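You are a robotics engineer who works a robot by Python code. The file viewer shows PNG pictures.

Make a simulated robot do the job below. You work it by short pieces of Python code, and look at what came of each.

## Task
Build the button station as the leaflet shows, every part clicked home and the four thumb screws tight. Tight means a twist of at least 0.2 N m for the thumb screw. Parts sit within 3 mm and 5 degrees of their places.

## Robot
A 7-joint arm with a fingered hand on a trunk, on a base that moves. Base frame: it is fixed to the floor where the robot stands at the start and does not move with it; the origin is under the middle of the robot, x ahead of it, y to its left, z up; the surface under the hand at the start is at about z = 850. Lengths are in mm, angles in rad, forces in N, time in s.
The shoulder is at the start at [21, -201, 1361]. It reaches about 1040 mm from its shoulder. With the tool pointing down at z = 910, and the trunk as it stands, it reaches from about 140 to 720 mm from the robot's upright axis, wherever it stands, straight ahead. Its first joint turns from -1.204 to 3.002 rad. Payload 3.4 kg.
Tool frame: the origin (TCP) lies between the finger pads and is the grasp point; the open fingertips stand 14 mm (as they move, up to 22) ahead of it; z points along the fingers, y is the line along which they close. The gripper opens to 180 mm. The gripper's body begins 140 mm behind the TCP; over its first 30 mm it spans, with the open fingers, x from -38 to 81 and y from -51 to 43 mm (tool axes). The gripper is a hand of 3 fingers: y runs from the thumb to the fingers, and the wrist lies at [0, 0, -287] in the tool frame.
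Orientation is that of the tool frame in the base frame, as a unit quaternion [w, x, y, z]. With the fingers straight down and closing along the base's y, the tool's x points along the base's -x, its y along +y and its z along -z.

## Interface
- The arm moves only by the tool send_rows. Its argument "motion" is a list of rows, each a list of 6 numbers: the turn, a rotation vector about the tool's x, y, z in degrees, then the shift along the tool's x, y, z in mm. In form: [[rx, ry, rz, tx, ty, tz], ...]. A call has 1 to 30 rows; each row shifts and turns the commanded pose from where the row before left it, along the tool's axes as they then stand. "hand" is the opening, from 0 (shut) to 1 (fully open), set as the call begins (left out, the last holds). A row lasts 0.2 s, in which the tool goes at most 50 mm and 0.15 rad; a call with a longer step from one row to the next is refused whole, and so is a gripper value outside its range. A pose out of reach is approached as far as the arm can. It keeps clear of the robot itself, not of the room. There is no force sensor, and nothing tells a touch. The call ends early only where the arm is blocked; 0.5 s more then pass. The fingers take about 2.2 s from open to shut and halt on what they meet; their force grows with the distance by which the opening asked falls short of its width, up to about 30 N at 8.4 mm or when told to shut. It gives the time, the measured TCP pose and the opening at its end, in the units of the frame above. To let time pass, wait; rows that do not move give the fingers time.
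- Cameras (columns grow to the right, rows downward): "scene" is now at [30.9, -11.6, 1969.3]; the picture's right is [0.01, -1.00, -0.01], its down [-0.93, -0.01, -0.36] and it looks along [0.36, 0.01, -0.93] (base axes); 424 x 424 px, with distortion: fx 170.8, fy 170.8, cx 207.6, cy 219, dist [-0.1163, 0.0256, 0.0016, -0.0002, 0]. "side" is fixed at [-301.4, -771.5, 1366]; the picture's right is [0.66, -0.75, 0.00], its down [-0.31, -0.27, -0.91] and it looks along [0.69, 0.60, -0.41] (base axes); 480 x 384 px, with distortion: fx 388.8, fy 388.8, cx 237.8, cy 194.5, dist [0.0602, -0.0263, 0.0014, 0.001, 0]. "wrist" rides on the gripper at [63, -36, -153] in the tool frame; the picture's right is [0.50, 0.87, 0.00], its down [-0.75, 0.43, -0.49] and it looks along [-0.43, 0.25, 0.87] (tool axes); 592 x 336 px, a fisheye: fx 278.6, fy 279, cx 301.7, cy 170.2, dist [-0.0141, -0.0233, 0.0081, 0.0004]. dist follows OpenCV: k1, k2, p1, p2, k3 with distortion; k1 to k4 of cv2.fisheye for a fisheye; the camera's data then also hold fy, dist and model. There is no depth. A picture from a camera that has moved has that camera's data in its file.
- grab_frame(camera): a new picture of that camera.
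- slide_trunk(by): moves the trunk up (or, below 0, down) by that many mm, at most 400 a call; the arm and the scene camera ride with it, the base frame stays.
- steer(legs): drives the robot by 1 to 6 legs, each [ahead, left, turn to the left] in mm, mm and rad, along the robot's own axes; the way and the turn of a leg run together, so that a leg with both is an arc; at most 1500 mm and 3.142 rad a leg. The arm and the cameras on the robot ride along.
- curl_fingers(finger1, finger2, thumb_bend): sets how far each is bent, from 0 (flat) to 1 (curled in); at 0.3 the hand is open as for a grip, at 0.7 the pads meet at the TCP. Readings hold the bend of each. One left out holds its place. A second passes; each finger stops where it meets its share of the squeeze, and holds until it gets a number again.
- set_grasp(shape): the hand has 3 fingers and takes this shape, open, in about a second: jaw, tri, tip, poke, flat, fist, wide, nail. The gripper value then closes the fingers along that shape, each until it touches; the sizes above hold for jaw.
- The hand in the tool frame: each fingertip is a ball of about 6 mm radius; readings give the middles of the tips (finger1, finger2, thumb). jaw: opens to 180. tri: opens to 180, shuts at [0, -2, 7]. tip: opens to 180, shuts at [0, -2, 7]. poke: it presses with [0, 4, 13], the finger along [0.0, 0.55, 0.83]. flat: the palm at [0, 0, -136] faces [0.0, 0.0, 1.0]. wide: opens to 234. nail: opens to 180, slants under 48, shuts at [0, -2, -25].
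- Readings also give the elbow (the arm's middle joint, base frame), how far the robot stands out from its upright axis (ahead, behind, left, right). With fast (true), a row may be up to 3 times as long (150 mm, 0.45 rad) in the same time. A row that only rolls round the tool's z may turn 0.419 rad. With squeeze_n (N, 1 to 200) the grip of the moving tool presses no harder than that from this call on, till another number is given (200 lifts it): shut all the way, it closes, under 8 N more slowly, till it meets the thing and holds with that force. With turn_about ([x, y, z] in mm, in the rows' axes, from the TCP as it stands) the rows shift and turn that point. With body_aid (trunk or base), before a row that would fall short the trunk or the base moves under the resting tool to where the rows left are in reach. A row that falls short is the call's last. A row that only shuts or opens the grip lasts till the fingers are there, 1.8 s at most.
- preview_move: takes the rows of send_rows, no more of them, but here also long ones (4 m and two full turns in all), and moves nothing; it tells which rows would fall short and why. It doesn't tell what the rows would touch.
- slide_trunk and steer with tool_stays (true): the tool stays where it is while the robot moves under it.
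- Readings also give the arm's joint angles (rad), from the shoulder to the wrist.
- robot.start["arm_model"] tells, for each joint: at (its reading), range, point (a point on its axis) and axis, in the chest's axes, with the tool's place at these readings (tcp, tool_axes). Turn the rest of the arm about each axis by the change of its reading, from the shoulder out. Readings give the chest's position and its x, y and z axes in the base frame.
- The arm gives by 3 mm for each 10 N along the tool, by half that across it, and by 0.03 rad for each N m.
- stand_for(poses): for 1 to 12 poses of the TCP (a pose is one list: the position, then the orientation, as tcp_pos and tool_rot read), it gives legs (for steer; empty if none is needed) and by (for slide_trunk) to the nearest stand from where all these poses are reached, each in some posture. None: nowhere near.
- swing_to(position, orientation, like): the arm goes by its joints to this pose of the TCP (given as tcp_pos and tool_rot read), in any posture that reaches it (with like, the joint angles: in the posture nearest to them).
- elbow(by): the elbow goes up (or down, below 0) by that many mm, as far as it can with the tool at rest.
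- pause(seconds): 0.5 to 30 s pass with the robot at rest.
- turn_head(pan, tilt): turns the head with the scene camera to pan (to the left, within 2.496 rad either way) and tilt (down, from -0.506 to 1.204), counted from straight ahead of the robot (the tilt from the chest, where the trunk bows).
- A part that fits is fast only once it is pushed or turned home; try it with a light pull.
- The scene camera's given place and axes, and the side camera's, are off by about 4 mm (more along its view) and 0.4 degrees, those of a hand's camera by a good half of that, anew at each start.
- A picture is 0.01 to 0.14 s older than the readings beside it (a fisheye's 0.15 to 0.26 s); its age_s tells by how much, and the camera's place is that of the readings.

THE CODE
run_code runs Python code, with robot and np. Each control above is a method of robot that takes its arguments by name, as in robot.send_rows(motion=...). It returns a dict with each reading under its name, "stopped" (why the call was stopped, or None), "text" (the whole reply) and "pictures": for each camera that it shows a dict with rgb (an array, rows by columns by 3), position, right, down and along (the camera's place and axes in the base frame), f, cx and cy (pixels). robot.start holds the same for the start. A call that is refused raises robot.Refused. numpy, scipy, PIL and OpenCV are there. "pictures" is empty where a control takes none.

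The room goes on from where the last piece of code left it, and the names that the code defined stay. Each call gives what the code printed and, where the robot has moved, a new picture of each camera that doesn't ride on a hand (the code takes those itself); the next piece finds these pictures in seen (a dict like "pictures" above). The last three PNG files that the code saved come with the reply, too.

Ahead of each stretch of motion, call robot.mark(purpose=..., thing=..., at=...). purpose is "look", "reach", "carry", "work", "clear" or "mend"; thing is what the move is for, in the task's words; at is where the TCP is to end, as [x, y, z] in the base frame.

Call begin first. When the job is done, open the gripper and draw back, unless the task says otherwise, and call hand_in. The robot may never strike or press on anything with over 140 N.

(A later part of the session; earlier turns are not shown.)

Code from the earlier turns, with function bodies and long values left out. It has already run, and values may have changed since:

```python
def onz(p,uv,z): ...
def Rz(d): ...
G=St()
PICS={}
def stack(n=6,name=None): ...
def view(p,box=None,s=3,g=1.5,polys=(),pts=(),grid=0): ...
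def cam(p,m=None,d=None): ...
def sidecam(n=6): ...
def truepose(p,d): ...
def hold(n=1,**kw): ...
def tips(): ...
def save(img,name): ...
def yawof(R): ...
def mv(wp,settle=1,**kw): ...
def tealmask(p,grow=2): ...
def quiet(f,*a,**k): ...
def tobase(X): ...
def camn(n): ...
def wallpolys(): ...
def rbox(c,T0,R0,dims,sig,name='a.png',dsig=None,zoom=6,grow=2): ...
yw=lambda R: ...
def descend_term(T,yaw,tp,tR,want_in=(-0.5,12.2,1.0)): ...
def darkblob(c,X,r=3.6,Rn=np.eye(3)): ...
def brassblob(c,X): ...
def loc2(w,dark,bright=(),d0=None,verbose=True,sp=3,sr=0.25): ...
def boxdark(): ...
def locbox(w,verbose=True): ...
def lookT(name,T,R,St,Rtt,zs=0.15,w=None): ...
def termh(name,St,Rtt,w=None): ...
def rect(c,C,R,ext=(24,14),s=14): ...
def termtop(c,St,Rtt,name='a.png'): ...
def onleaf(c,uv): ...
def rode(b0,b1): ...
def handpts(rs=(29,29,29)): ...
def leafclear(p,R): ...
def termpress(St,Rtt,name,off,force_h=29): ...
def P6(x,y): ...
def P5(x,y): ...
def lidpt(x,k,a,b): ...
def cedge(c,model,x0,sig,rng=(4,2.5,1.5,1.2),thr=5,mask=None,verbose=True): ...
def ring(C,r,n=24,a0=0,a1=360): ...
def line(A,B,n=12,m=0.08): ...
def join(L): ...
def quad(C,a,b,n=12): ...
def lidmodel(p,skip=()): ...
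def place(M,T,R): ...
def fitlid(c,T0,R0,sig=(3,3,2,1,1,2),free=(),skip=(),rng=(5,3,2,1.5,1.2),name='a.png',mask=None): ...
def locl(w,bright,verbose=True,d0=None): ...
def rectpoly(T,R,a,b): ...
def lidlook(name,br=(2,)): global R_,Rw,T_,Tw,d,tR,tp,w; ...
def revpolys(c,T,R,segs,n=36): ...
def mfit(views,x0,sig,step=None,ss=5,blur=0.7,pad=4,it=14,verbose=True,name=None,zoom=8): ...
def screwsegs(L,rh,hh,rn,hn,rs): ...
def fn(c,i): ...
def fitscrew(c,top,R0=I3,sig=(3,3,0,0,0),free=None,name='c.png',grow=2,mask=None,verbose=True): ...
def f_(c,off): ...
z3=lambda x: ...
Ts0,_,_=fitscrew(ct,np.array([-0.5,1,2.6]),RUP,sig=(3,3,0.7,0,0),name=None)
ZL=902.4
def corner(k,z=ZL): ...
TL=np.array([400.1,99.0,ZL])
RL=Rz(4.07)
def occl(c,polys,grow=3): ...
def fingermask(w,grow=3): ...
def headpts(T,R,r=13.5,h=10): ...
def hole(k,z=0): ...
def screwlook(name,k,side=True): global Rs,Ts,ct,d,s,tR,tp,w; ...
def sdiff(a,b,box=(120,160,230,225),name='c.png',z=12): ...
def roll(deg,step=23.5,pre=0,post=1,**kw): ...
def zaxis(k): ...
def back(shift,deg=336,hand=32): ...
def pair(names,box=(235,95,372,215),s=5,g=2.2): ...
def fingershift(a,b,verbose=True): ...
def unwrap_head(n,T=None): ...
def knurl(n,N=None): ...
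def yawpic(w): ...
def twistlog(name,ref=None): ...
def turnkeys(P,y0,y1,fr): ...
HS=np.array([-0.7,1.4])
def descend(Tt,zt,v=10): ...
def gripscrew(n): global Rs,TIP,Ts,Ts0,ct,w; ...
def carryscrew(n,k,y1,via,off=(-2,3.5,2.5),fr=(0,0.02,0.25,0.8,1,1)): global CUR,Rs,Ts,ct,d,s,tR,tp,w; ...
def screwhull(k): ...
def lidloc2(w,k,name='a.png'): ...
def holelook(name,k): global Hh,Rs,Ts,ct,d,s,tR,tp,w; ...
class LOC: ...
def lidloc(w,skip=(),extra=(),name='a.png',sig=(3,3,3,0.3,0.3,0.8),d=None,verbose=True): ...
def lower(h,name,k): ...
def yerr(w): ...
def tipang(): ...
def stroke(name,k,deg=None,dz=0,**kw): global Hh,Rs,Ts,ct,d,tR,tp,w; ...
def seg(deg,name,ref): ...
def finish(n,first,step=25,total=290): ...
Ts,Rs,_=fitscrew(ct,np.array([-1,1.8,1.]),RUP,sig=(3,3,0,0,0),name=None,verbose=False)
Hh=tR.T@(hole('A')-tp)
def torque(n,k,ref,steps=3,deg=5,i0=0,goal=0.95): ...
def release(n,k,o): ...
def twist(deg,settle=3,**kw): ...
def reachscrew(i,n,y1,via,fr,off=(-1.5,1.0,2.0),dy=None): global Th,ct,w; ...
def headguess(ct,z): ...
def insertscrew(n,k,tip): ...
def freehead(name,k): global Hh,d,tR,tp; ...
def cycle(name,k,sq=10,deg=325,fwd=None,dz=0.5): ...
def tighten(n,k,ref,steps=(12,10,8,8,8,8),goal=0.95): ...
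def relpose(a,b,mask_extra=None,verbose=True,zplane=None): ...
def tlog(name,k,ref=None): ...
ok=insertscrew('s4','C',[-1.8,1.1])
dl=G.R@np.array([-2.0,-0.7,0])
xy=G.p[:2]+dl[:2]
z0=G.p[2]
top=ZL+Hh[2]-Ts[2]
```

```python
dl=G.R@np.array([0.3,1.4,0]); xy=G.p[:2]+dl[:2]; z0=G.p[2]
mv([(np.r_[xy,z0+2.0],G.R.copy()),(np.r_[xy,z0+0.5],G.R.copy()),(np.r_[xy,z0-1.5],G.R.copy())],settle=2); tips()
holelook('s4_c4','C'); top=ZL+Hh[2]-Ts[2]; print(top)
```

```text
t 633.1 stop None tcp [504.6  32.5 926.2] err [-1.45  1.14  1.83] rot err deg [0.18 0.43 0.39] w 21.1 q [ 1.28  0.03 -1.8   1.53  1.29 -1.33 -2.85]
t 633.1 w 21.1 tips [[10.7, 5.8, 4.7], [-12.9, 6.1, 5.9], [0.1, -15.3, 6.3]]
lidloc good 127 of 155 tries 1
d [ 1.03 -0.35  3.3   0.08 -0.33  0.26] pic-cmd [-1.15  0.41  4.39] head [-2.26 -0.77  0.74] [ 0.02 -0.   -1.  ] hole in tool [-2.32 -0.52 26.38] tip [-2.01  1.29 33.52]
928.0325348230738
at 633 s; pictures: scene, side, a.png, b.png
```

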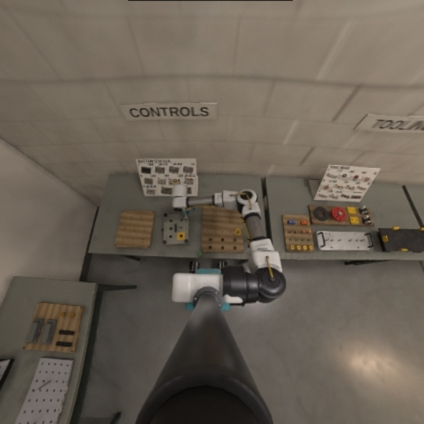

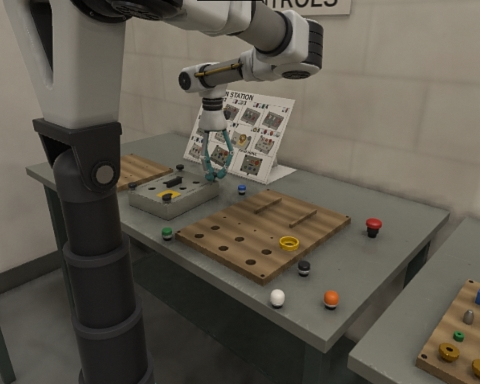

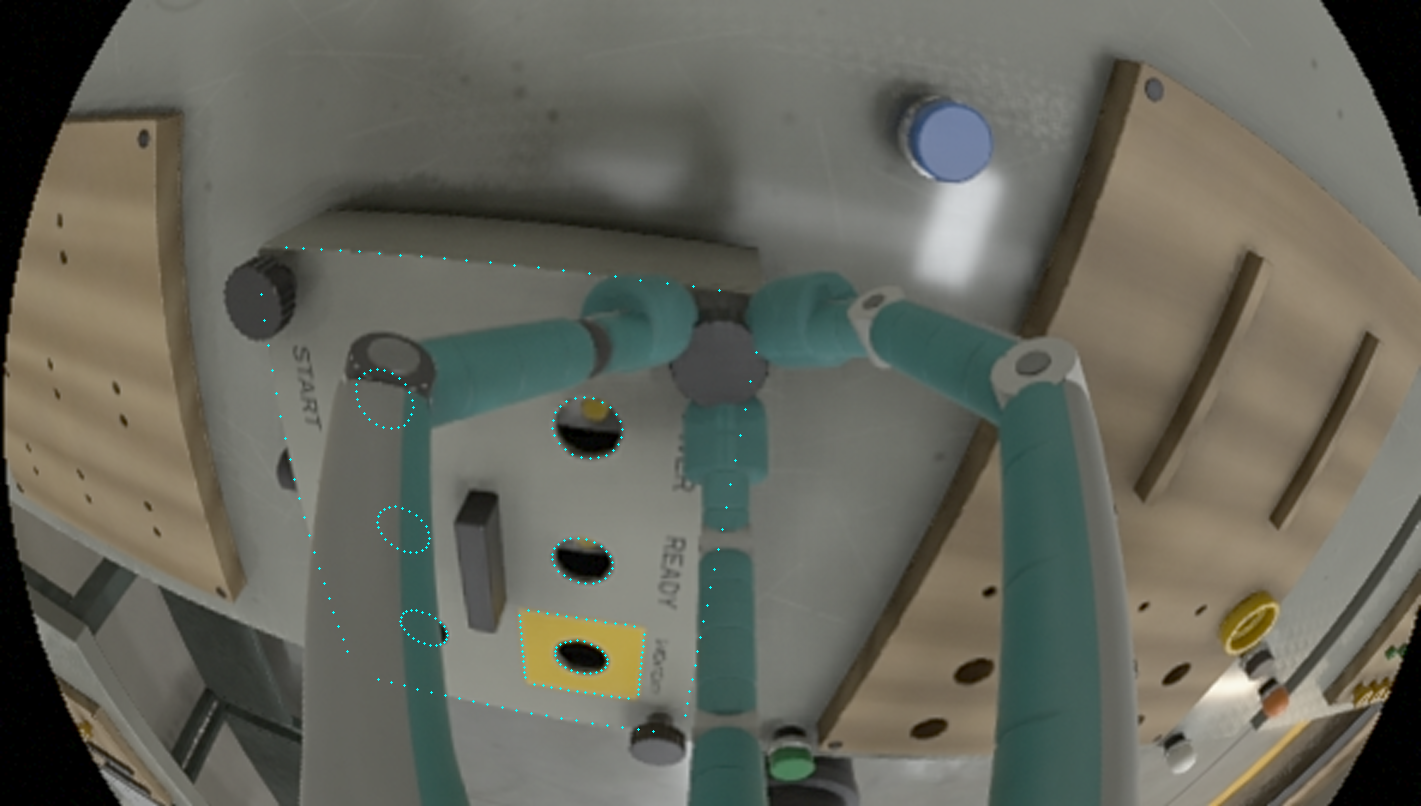

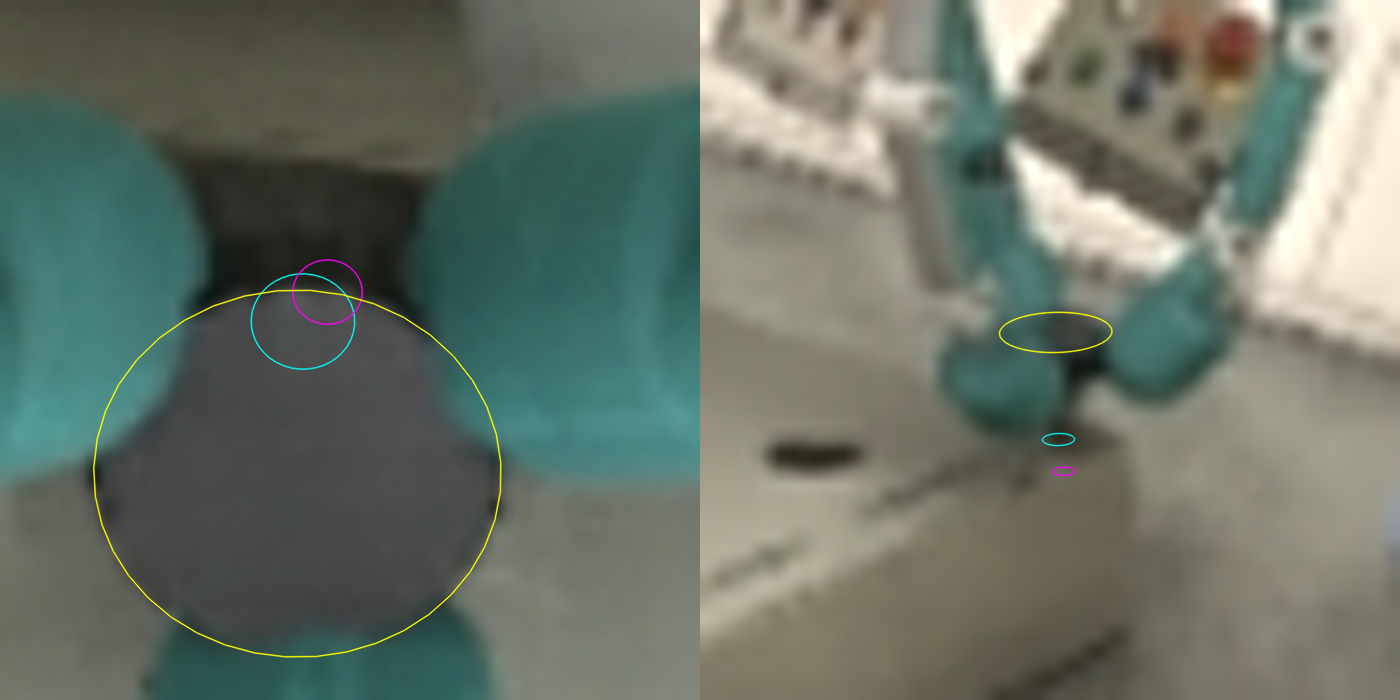

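```python
dl=G.R@np.array([-0.9,-1.1,0]); xy=G.p[:2]+dl[:2]; z0=G.p[2]; xy0=G.p[:2].copy()
mv([(np.r_[xy0,z0-1.8],G.R.copy()),(np.r_[(xy+xy0)/2,z0-3.2],G.R.copy()),(np.r_[xy,z0-4.2],G.R.copy())],settle=2); tips()
holelook('s4_c5','C'); top=ZL+Hh[2]-Ts[2]; print(top,zaxis('C'))
```

```text
t 634.2 stop None tcp [503.5  32.4 924. ] err [-2.04 -0.29  3.83] rot err deg [0.04 0.23 0.39] w 20.9 q [ 1.28  0.02 -1.8   1.52  1.29 -1.33 -2.85]
t 634.2 w 20.9 tips [[10.6, 6.2, 6.5], [-12.6, 6.7, 4.9], [0.1, -15.3, 6.3]]
lidloc good 123 of 155 tries 1
d [ 0.24 -1.23  2.78  0.15 -0.29  0.26] pic-cmd [-1.02 -0.5   6.36] head [-2.61 -0.15  0.71] [ 0.01  0.01 -1.  ] hole in tool [-1.92 -0.26 24.13] tip [-2.01  1.29 33.52]
925.8245119692248 (np.float64(927.1835344053598), np.float64(-0.6526113604888337), array(-0.24))
at 634 s; pictures: scene, side, a.png, b.png
```

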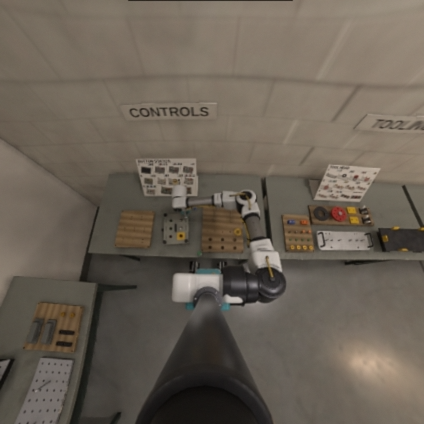

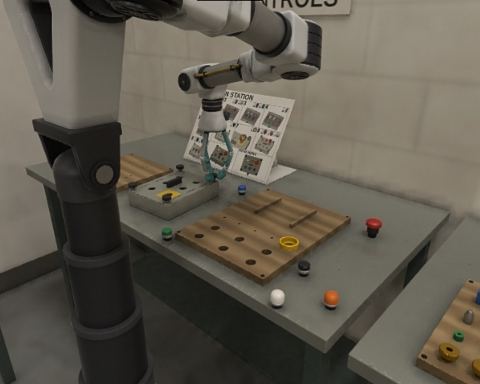

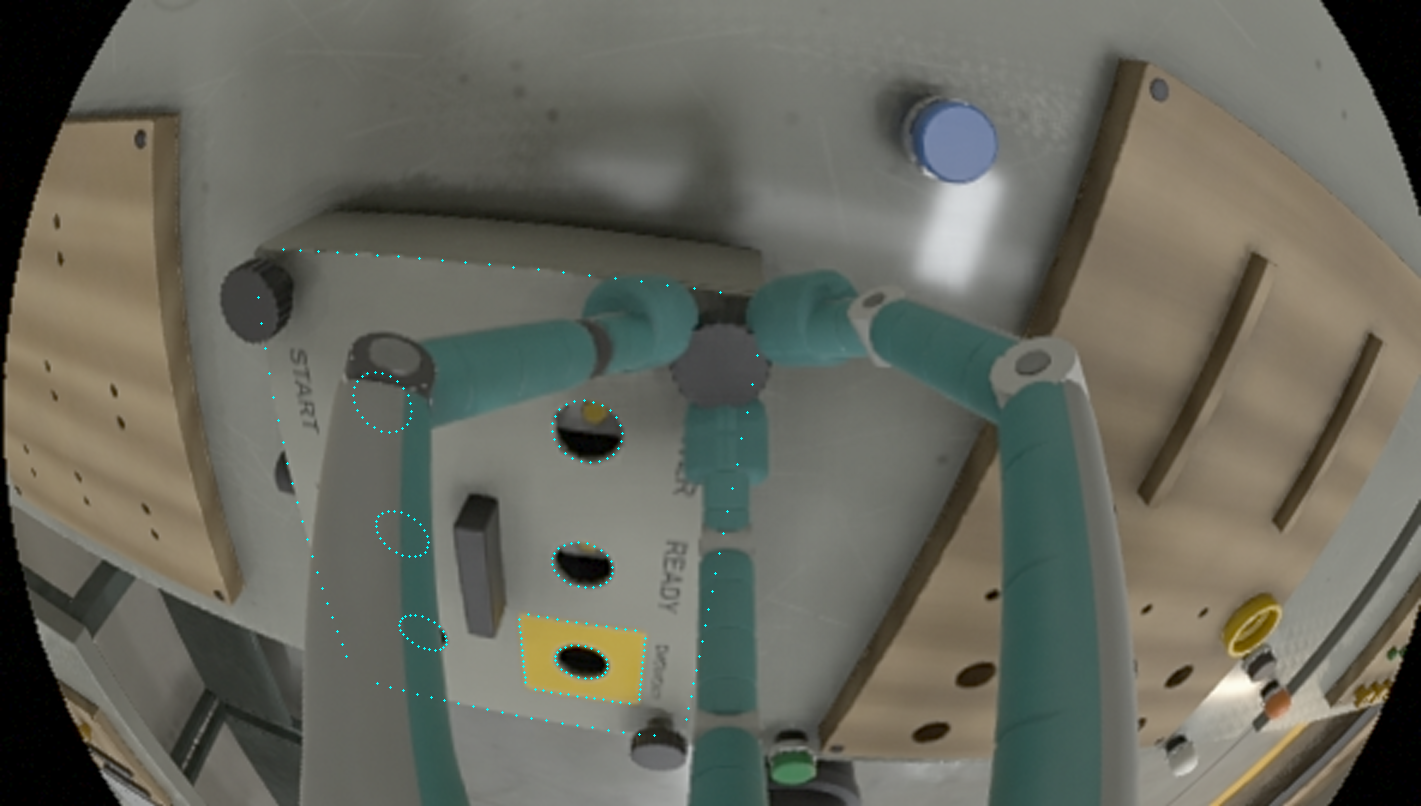

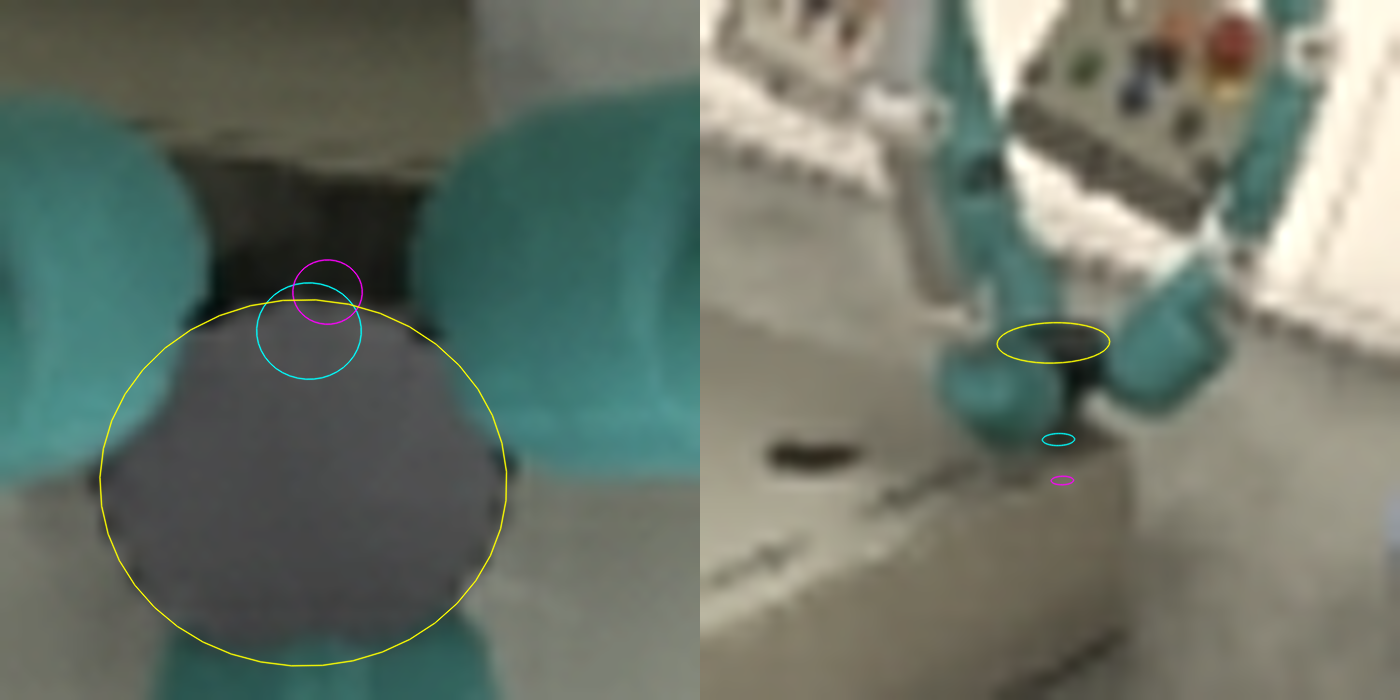

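```python
robot.mark(purpose='work',thing='thumb screw',at=[round(float(a)) for a in corner('C',924)])
o=stroke('s4_t1','C',deg=338,squeeze_n=9); TOT=o[2]; tips(); print(G.r['elbow'])
if np.linalg.norm(Hh[:2]-[-0.6,1.7])<3.5 and np.abs(o[1]).max()<3:
    o=cycle('s4_t2','C',deg=338,dz=-1.0); TOT+=o[2]
print(TOT)
```

```text
lidloc good 126 of 165 tries 1
s4_t1 turned 338 q7 2.519 yaw err 0.41 tips [0. 4. 0.] knurl [-2.3 -0.1] finger drag [-0.1  0.2  0.5] hole [-1.7  0.2 22.3] top,ztool,cross [925.17  -0.5    0.04] pic-cmd [-1.1  0.6  4.5]
t 638.1 w 21.9 tips [[10.6, 6.2, 6.5], [-12.2, 5.9, 6.2], [0.1, -15.3, 6.3]]
[254.8, -222.8, 1125.5]
t 643.1 stop None tcp [503.2  35.4 923.4] err [-1.63  1.83  2.23] rot err deg [ 0.11 -0.02  0.39] w 31.4 q [ 1.28  0.02 -1.8   1.52  1.28 -1.33 -2.84]
s4_t2_o free head above lid [ 0.1   0.61 23.93] in tool z -1.9 hole [-0.2  2.2 22.1]
lidloc good 126 of 162 tries 1
s4_t2 turned 338 q7 2.541 yaw err 0.36 tips [-1. -4. -2.] knurl [-5.6 -4.6] finger drag [ 0.1 -0.  -0.9] hole [-0.6  2.6 22.5] top,ztool,cross [923.99   0.94   0.05] pic-cmd [-1.6  2.   3.8]
676
at 649 s; pictures: scene, side, a.png, b.png
```

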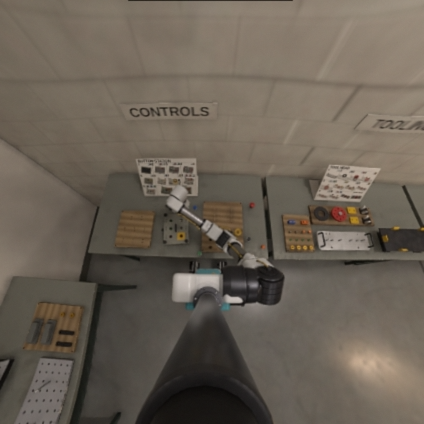

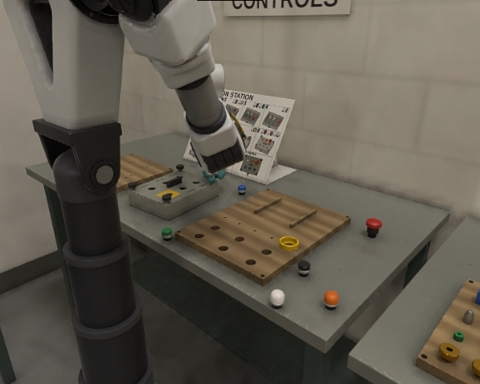

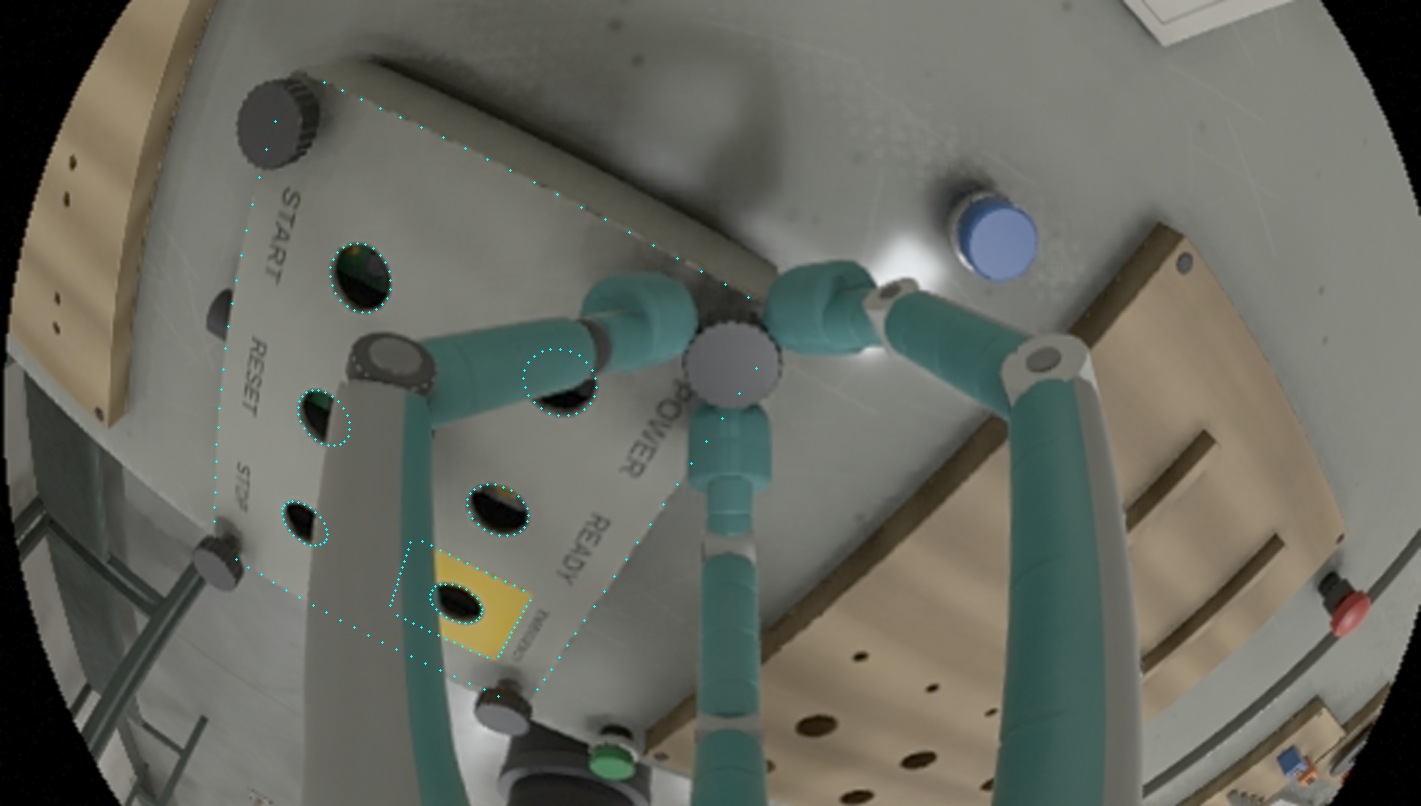

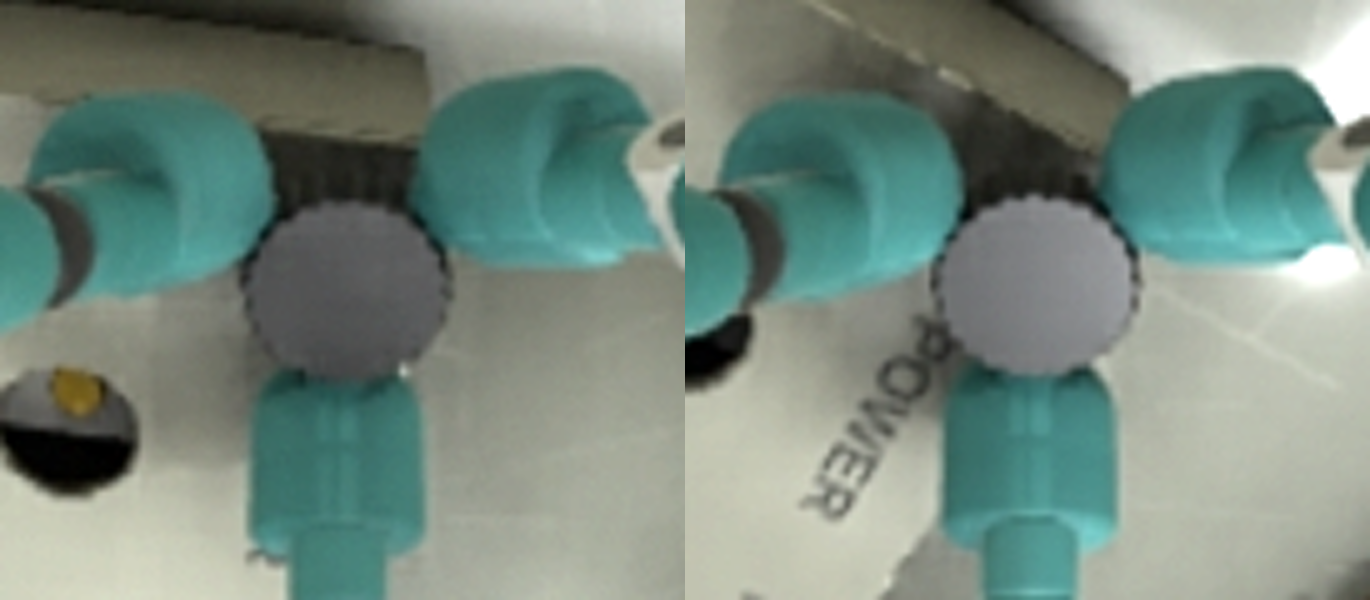

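```python
o=cycle('s4_t3','C',deg=338,dz=-0.3); TOT+=o[2]
if np.abs(o[1]).max()<1.5:
    o=cycle('s4_t4','C',deg=338,dz=0.3); TOT+=o[2]; print(TOT)
if np.abs(o[1]).max()<1.5:
    back(np.r_[np.clip(0.6*(Hh[:2]-[-0.6,1.7]),-1.2,1.2),0.5],338); freehead('s4_t5_o','C'); hold(1,hand=8/180,squeeze_n=30); tips()
    done,i=finish('s4',1500-TOT,step=25,total=300); TOT+=done; print(TOT)
```

```text
t 654.3 stop None tcp [503.6  35.6 923.1] err [-1.28  2.57  1.63] rot err deg [-0.11  0.02  0.28] w 32.6 q [ 1.28  0.02 -1.81  1.52  1.28 -1.33 -2.83]
s4_t3_o free head above lid [-0.01  0.52 23.16] in tool z 1.0 hole [-0.5  2.3 24.2]
lidloc good 121 of 162 tries 1
s4_t3 turned 338 q7 2.548 yaw err 0.48 tips [ 4. -0. -2.] knurl [-2.5 -1.8] finger drag [ 0.   1.2 -0.4] hole [-0.9  3.  22.3] top,ztool,cross [922.99   1.74  -0.02] pic-cmd [-1.5  2.9  3.3]
t 665.4 stop None tcp [501.9  35.2 922.7] err [-2.85  2.94  1.53] rot err deg [0.04 0.23 0.39] w 31.1 q [ 1.28  0.02 -1.81  1.52  1.28 -1.32 -2.84]
s4_t4_o free head above lid [-0.09  0.74 21.92] in tool z 1.2 hole [-0.3 -0.1 23.2]
lidloc good 124 of 163 tries 1
s4_t4 turned 338 q7 2.557 yaw err 0.39 tips [-2.  0. -1.] knurl [-3.5 -2.7] finger drag [-0.  -0.2 -0.2] hole [-0.4  1.6 21.1] top,ztool,cross [922.02   1.43  -0.25] pic-cmd [-1.6  2.2  2.3]
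1352
t 676.0 stop None tcp [503.5  33.4 923. ] err [-1.39  1.06  2.33] rot err deg [0.02 0.11 0.28] w 30.4 q [ 1.29  0.02 -1.82  1.52  1.29 -1.32 -2.83]
s4_t5_o free head above lid [ 0.05  0.42 21.3 ] in tool z 2.4 hole [-0.9  0.9 23.7]
t 677.1 w 23.0 tips [[13.5, 7.6, 6.9], [-14.7, 8.0, 7.4], [-0.4, -15.3, 6.0]]
start yaw err 0.44 knurl 1.5
s4_f1 +148 t 679.3 q7 -0.351 yaw err 0.39 tips [-1.  1.  2.] drag [-0.  -0.3 -0.7] rad [-0.2  0.1 -0.1] knurl -6.0 1.8 err [-2.1  1.2  1.4]
s4_f2 +25 t 680.7 q7 0.052 yaw err 0.6 tips [-10.  -7.   0.] drag [-0.  -2.5 -2.6] rad [-0.1  0.3 -0.6] knurl 2.9 -5.0 err [-1.9  1.1  1.3]
loaded after 173
1525
at 681 s; pictures: scene, side, a.png, b.png
```

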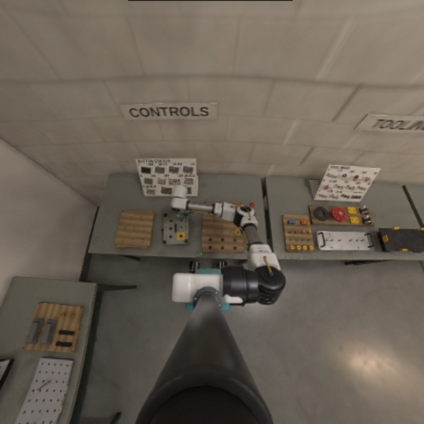

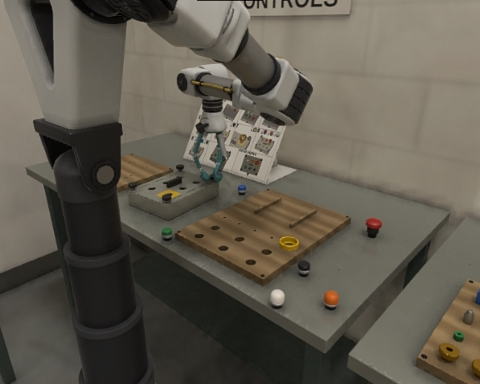

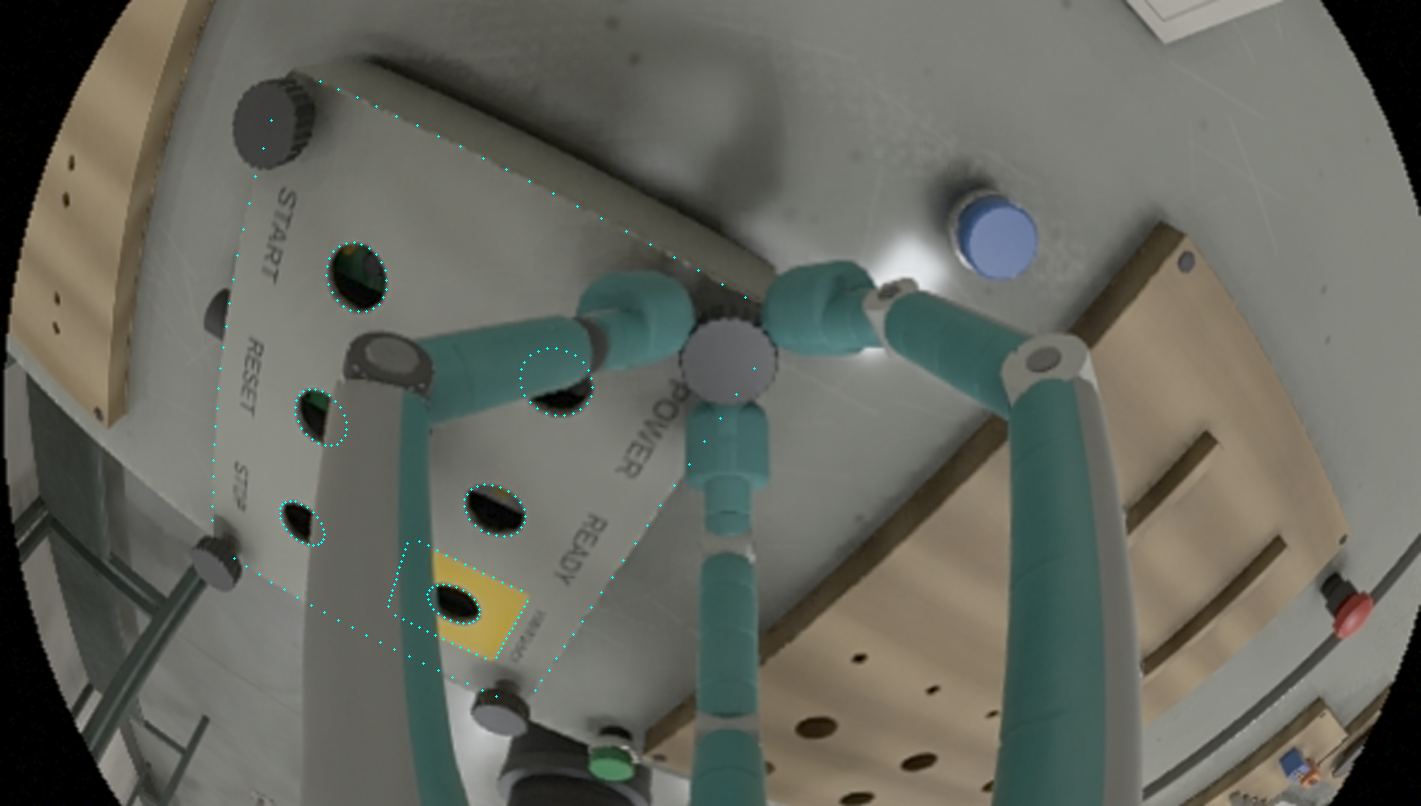

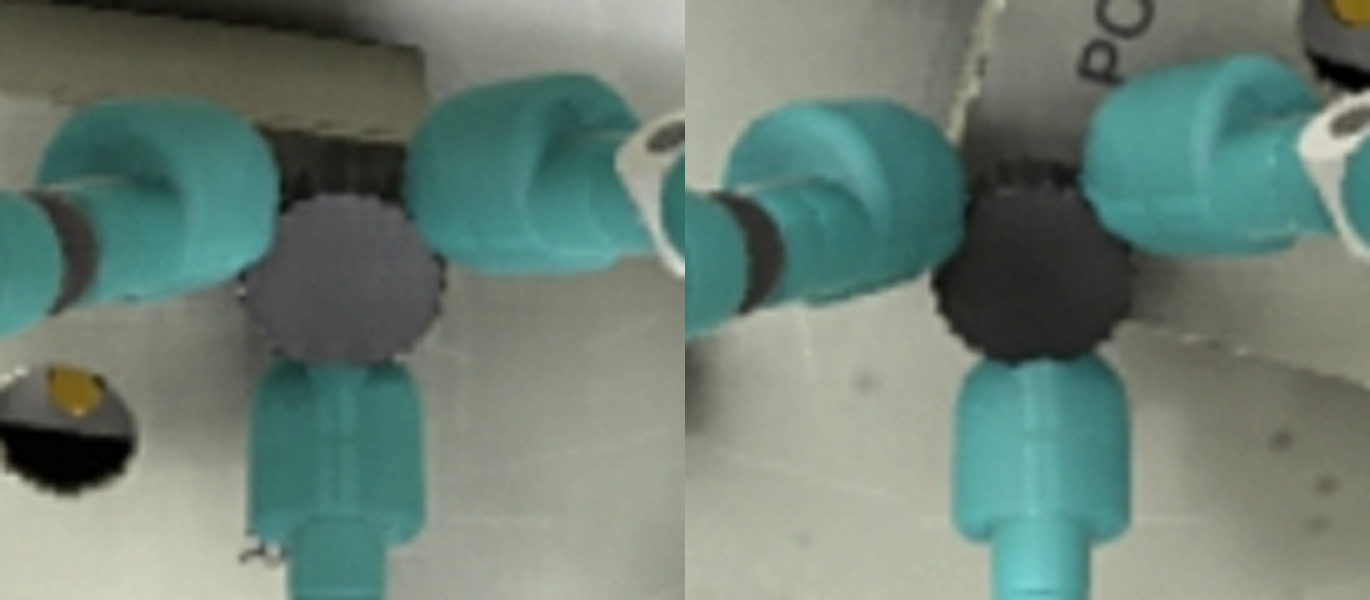

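```python
def tlog(name,k,ref=None):
    w=stack(4,name); dd=quiet(lidloc2,w,k,None); e=lambda d:round((yawof(truepose(w,d)[1])-yawof(w['cmd'][1])+180)%360-180,2)
    fs=fingershift(ref,name,False) if ref else np.zeros((3,2)); global LAST; LAST=name
    print(name,'t',G.r['time_s'],'yaw err read',yerr(w),'lid',e(dd),'drag',fs[:,1].round(1),'rad',fs[:,0].round(1),'knurl',round(knurl(name,24)[0],1),round(knurl(name,23)[0],1),'pos',(truepose(w,dd)[0]-G.p).round(1))
    return e(dd),yerr(w),fs[:,1]
o=tighten('s4_k','C','s4_f0',steps=(18,12,10,8,8),goal=1.2)
```

```text
s4_k1 t 682.5 yaw err read 0.79 lid 0.87 drag [-0.1 -1.6 -1.6] rad [-0.1  0.1 -0.3] knurl 4.1 -5.1 pos [-3.3  0.   5.5]
s4_k2 t 684.2 yaw err read 1.03 lid 1.58 drag [-0.  -1.2 -1.1] rad [ 0.1  0.1 -0.2] knurl 6.5 -4.3 pos [-3.   1.2  3.8]
at 684 s; pictures: scene, side, b.png
```

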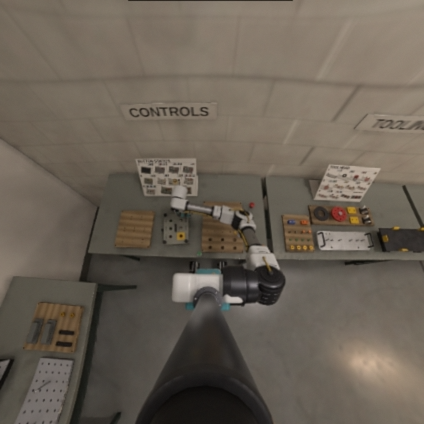

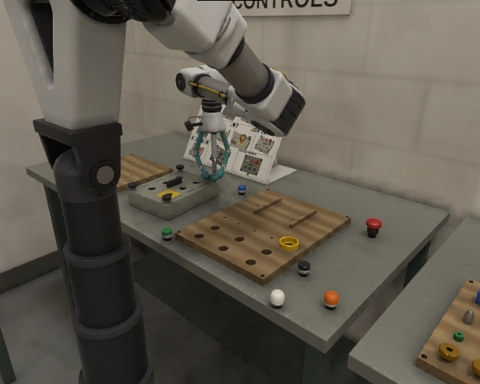

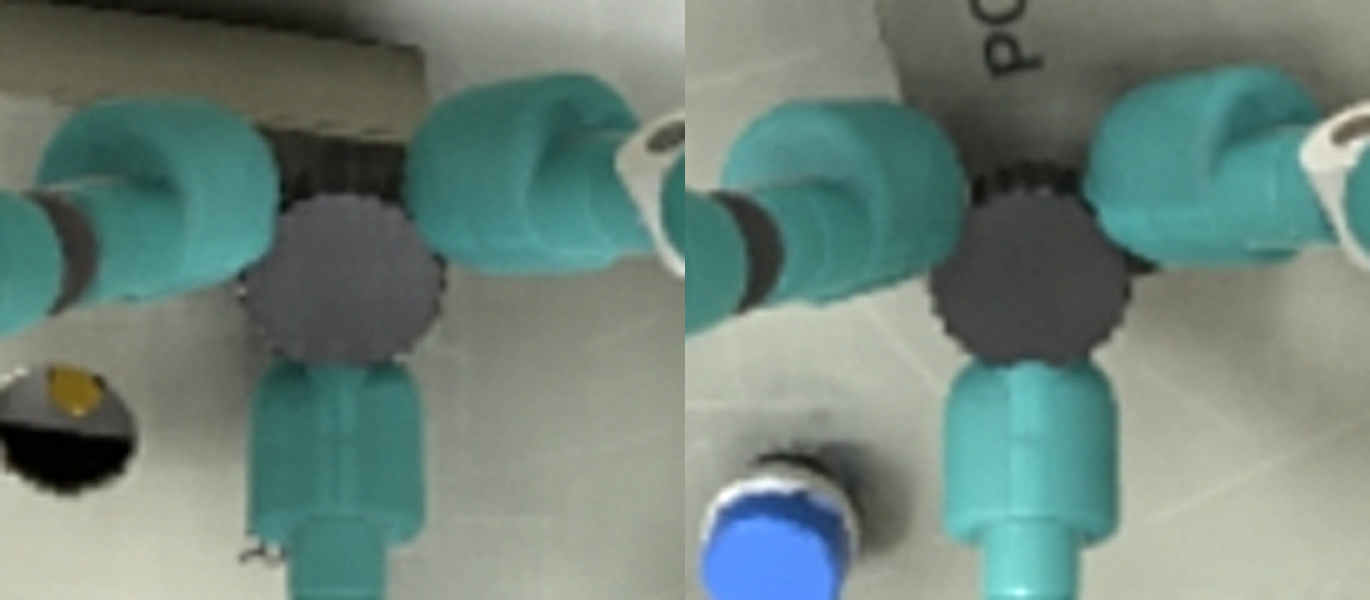

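```python
twist(12,settle=4); o=tlog('s4_k3','C','s4_f0')
if o[1]<1.05: twist(8,settle=4); o=tlog('s4_k4','C','s4_f0')
L_=LAST; release('s4','C',o); rp=relpose(L_,'s4_rel')
```

```text
s4_k3 t 686.2 yaw err read 0.09 lid -3.6 drag [0.7 8.2 6.9] rad [ -5.1 -17.6  -3.8] knurl -6.2 -5.8 pos [-11.1 -10.2   3.3]
s4_k4 t 688.1 yaw err read -0.1 lid -4.14 drag [ 0.7 -0.3  0.3] rad [ -4.4 -11.1  -5.2] knurl 6.6 -6.6 pos [-12.8   1.1  10.2]
free: read 0.31 pic -1.03 => torque by pic -1.81 by reading -0.24 knurl -2.1 -5.2 pos [-8.1 -7.2  0.3]
head top above lid [ 0.02  0.06 22.49]
[0.897, -0.007, -1.354, 1.487, 0.873, -1.688, 0.859] [338.0, -295.3, 1191.3]
s4_k4 -> s4_rel lid 55 [-3.63  6.72 -6.53 -0.19  0.16  0.55] sd yaw 0.049
s4_k4 -> s4_rel fixed 104 [-3.53  6.72 -6.87  0.26  0.47  0.45] sd yaw 0.009
at 690 s; pictures: scene, side, a.png
```

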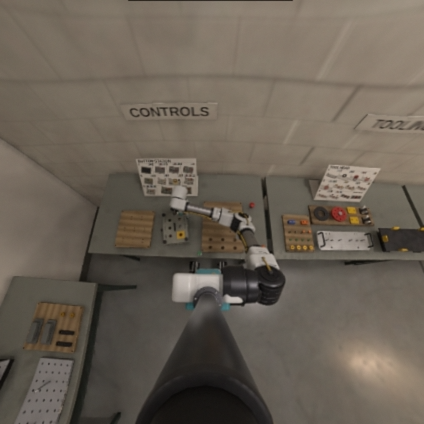

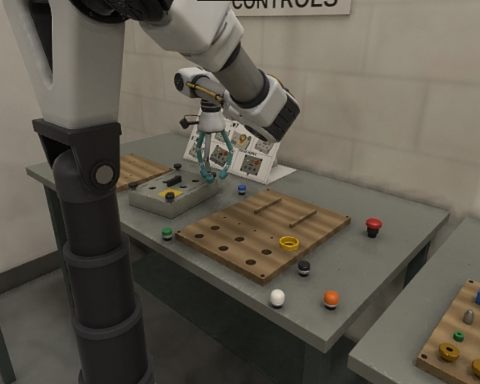

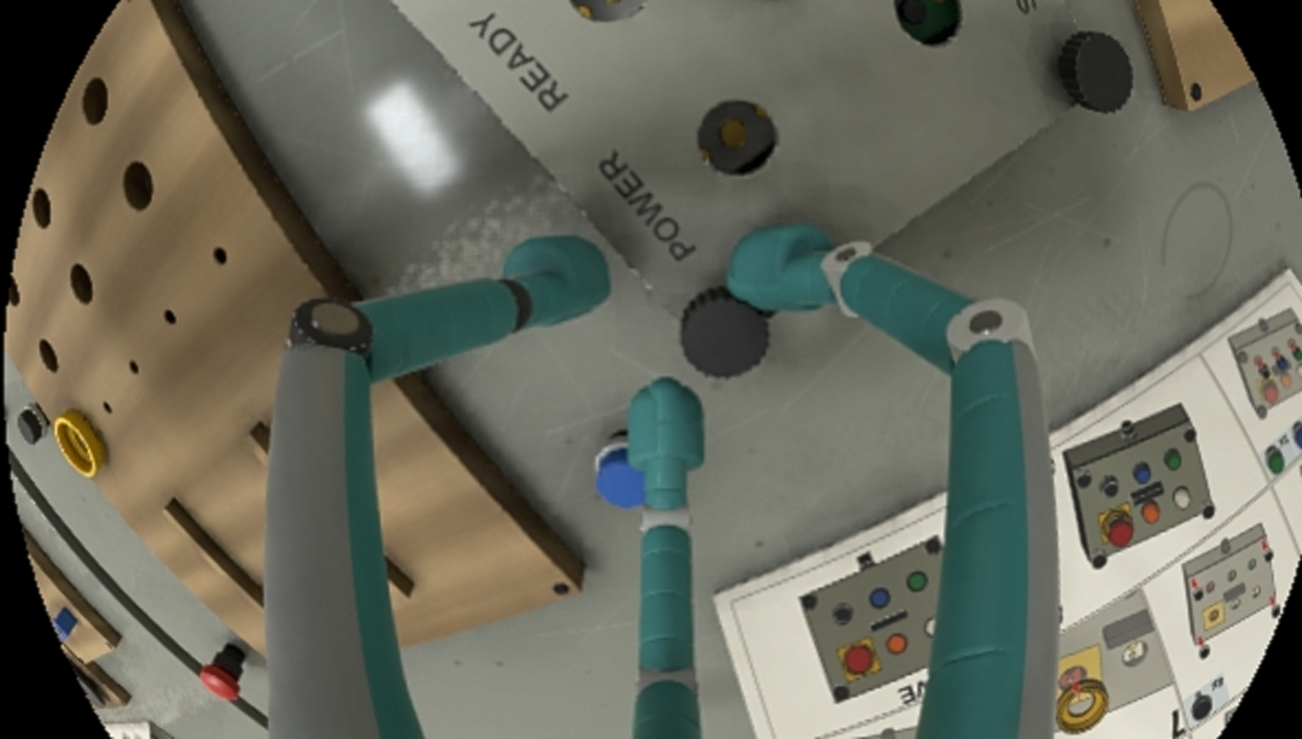

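```python
save(np.vstack([pair(['s4_k2','s4_k3']),pair(['s4_k4','s4_rel'])]),'b.png')
for r in G.log[-5:]: print(r['time_s'],r['tcp_pos'],r['gripper_width'],r['fingertips'],r['stopped'])
s=sidecam(12); PICS['side_s4_rel']=s
save(view(s,(115,140,245,230),s=10,polys=[rectpoly(TL,RL,109.4,84.5),rectpoly(TL-[0,0,50],RL,109.4,84.5)]),'c.png')
rp=relpose('s4_k2','s4_k3')
```

```text
682.5 [502.3, 33.4, 921.9] 23.4 [[14.9, 6.4, 7.2], [-12.9, 9.6, 6.0], [-0.1, -14.9, 3.8]] None
684.2 [503.6, 34.5, 922.3] 23.3 [[14.9, 6.4, 7.2], [-12.9, 9.6, 6.0], [0.3, -14.4, 6.3]] None
686.2 [504.2, 33.5, 927.0] 7.2 [[-3.7, 3.3, 2.2], [-12.0, 2.0, 9.5], [-0.2, -11.2, 7.6]] None
688.1 [505.8, 29.0, 930.2] 7.4 [[3.6, 1.6, 4.9], [-8.7, 4.8, 7.2], [0.4, -10.0, 8.3]] None
690.2 [502.3, 36.0, 922.0] 37.3 [[22.9, 13.4, 7.8], [-20.7, 12.6, 6.9], [-1.0, -25.2, 7.3]] None
s4_k2 -> s4_k3 lid 50 [ 0.38 -1.56 -0.58  0.08 -0.    0.48] sd yaw 0.076
s4_k2 -> s4_k3 fixed 75 [ 0.34  2.44  2.    0.12  0.33 -0.8 ] sd yaw 0.017
at 690 s; pictures: b.png, c.png
```

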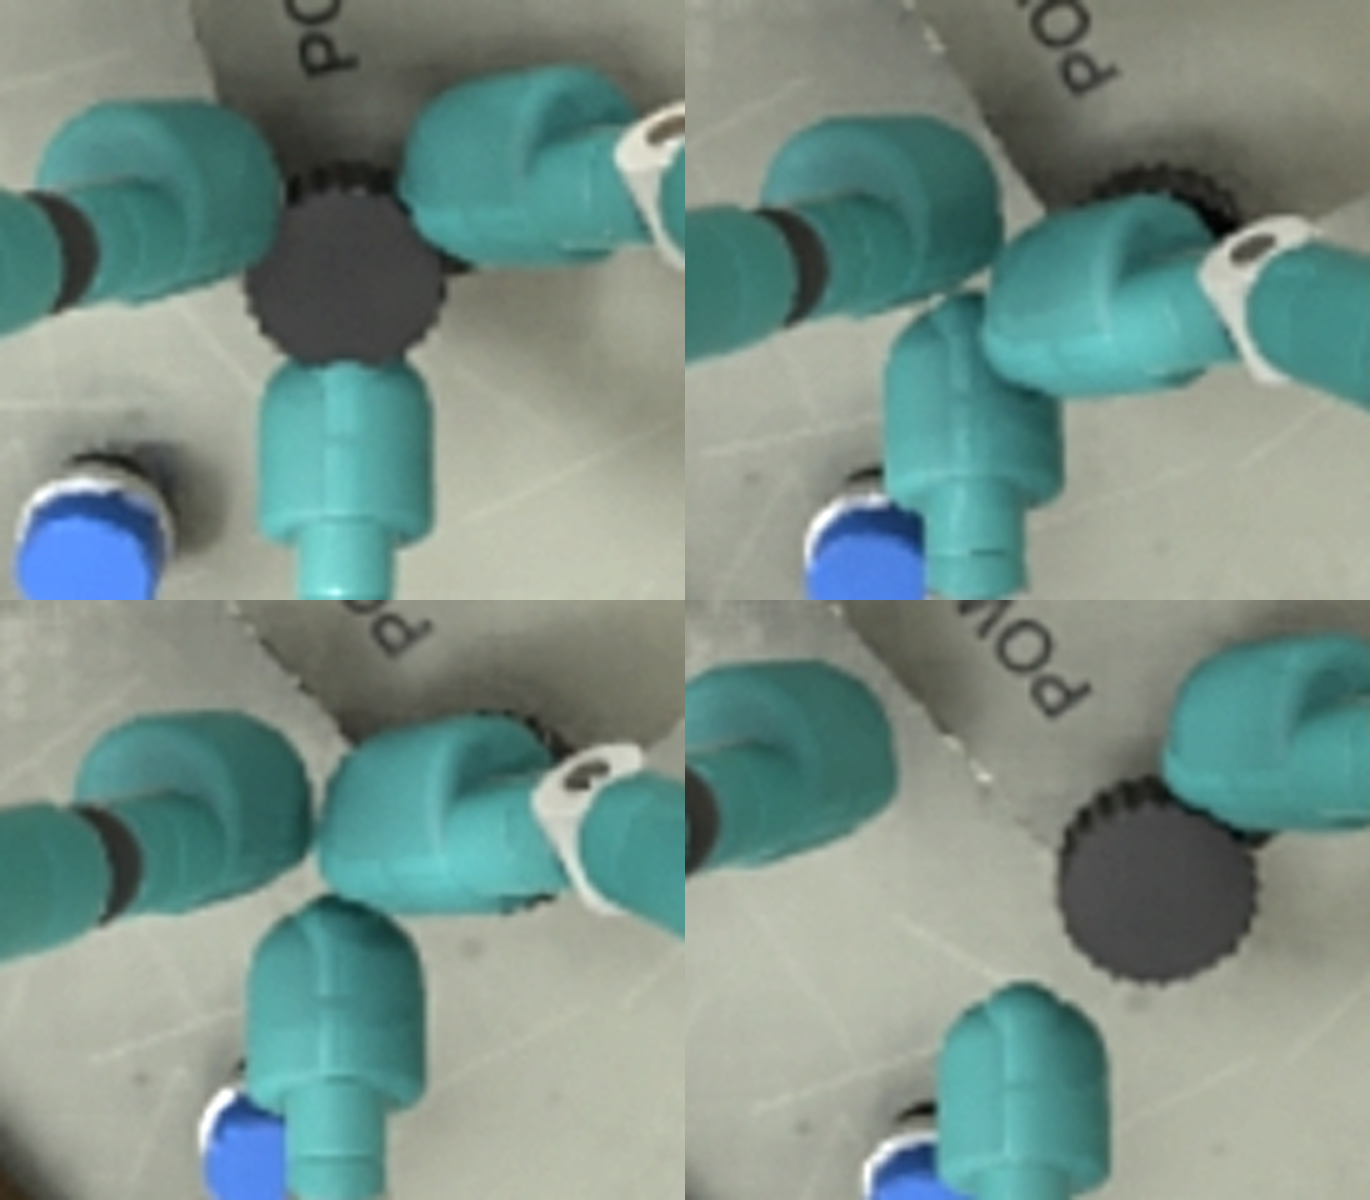

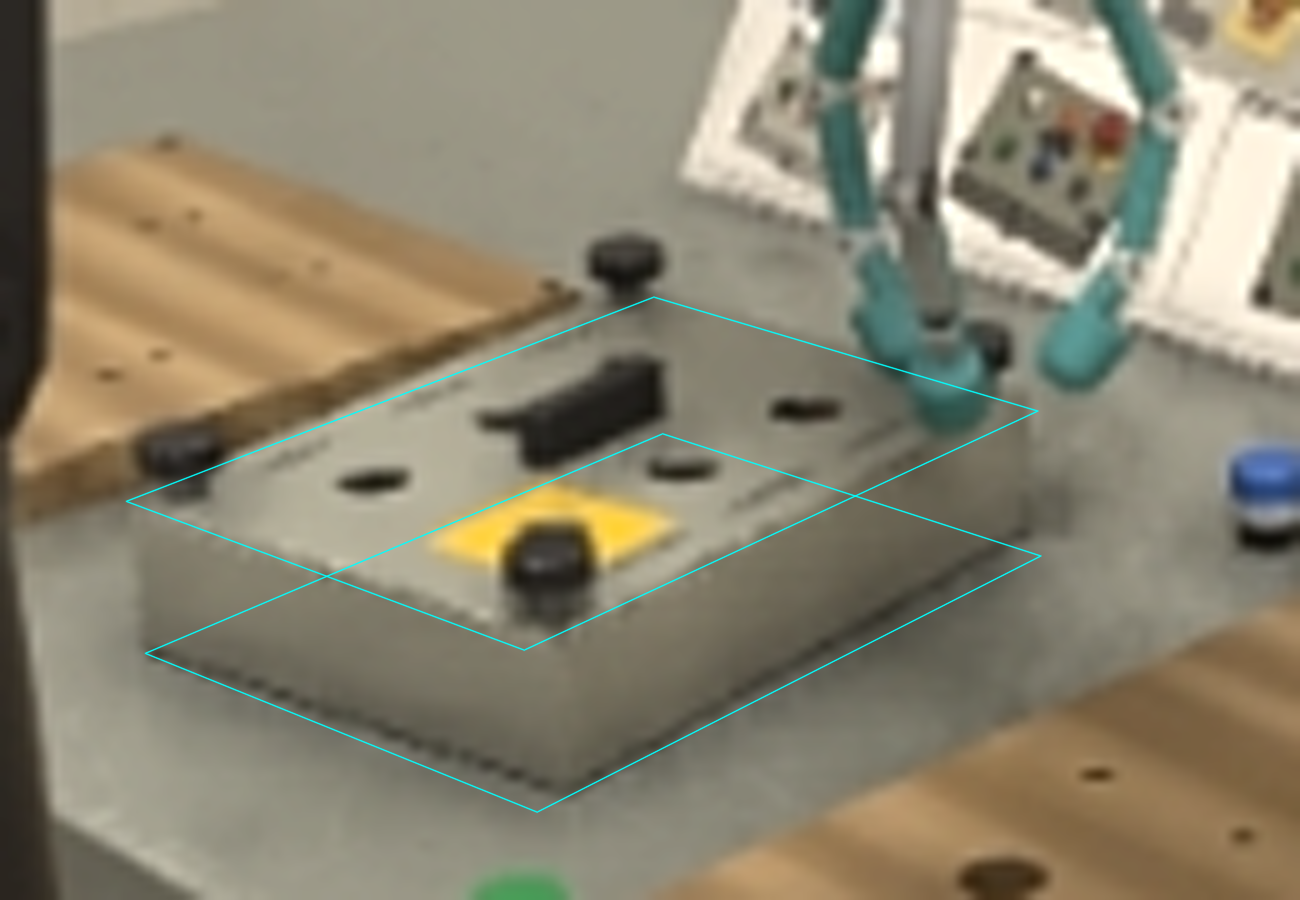

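```python
def boxedges(T,R):
    """edges of the closed box that the side camera sees"""
    P=lambda u,v,z:np.array([u,v,z]); a,b=109.4,84.5
    L=[line(P(-a,-b,0),P(a,-b,0),24),line(P(-a,-b,0),P(-a,b,0),24),line(P(-a,b,0),P(a,b,0),24),line(P(-a,-b,-50),P(a,-b,-50),24),line(P(-a,-b,-50),P(-a,b,-50),24),line(P(a,-b,-50),P(a,-b,0),8),line(P(-a,b,-50),P(-a,b,0),8)]
    L+=quad((-57.8,-36,0),25.85,25.85)
    return place(join(L),T,R)
def sidebox(s,x0):
    return cedge(s,lambda x:boxedges(np.r_[x[:2],ZL],Rz(x[2])),x0,[6,6,3],rng=(2.5,1.5,1.2),mask=tealmask(s,2))[0]
xa=sidebox(PICS['side_s3_rel'],[400.1,99,4.07]); xb=sidebox(PICS['side_lid24'],[400.1,99,4.07])
# first guess from the wrist picture: screws C and D
w=PICS['s4_rel']; dW=np.array([-0.8,0,1.5,0,0,0.1]); c=cam(w,None,dW)
Cc=onz(c,np.array([724,338])/2.2,ZL+19.5); Dd=onz(c,np.array([1102,71])/2.2,ZL+19.5); v=(Dd-Cc)[:2]; a=np.degrees(np.arctan2(v[1],v[0]))-90
T0=np.r_[Cc[:2],ZL]-Rz(a)@np.array([97.7,-73.1,0]); print(Cc,Dd,np.linalg.norm(v),a,T0)
xn=sidebox(s,[T0[0],T0[1],a]); print('side: moved by',xn-xa)
T1,R1,_=fitlid(c,T0,Rz(a),sig=(3,3,1,0.2,0.2,2),skip=[('c',i,j) for i in(-1,1) for j in(-1,1)],mask=fingermask(w)); print(T1,yw(R1))
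```

```text
cedge [398.12  98.48   2.98] sd [0.47 0.35 0.35] n 133 / 184 med 0.27
cedge [399.05  98.54   3.6 ] sd [0.28 0.32 0.27] n 161 / 184 med 0.2
[511.74  48.51 921.9 ] [490.94 191.65 921.9 ] 144.64743120414923 8.266920860717477 [404.54 106.8  902.4 ]
cedge [404.01 105.63   8.31] sd [0.31 0.37 0.33] n 153 / 184 med 0.23
side: moved by [5.89 7.16 5.33]
cedge [ 0.62 -0.25 -0.5   0.04 -0.23 -0.27] sd [0.11 0.15 0.59 0.2  0.46 0.14] n 57 / 272 med 0.24
[405.16 106.55 901.9 ] 8.000111827836506
at 690 s; pictures: a.png
```

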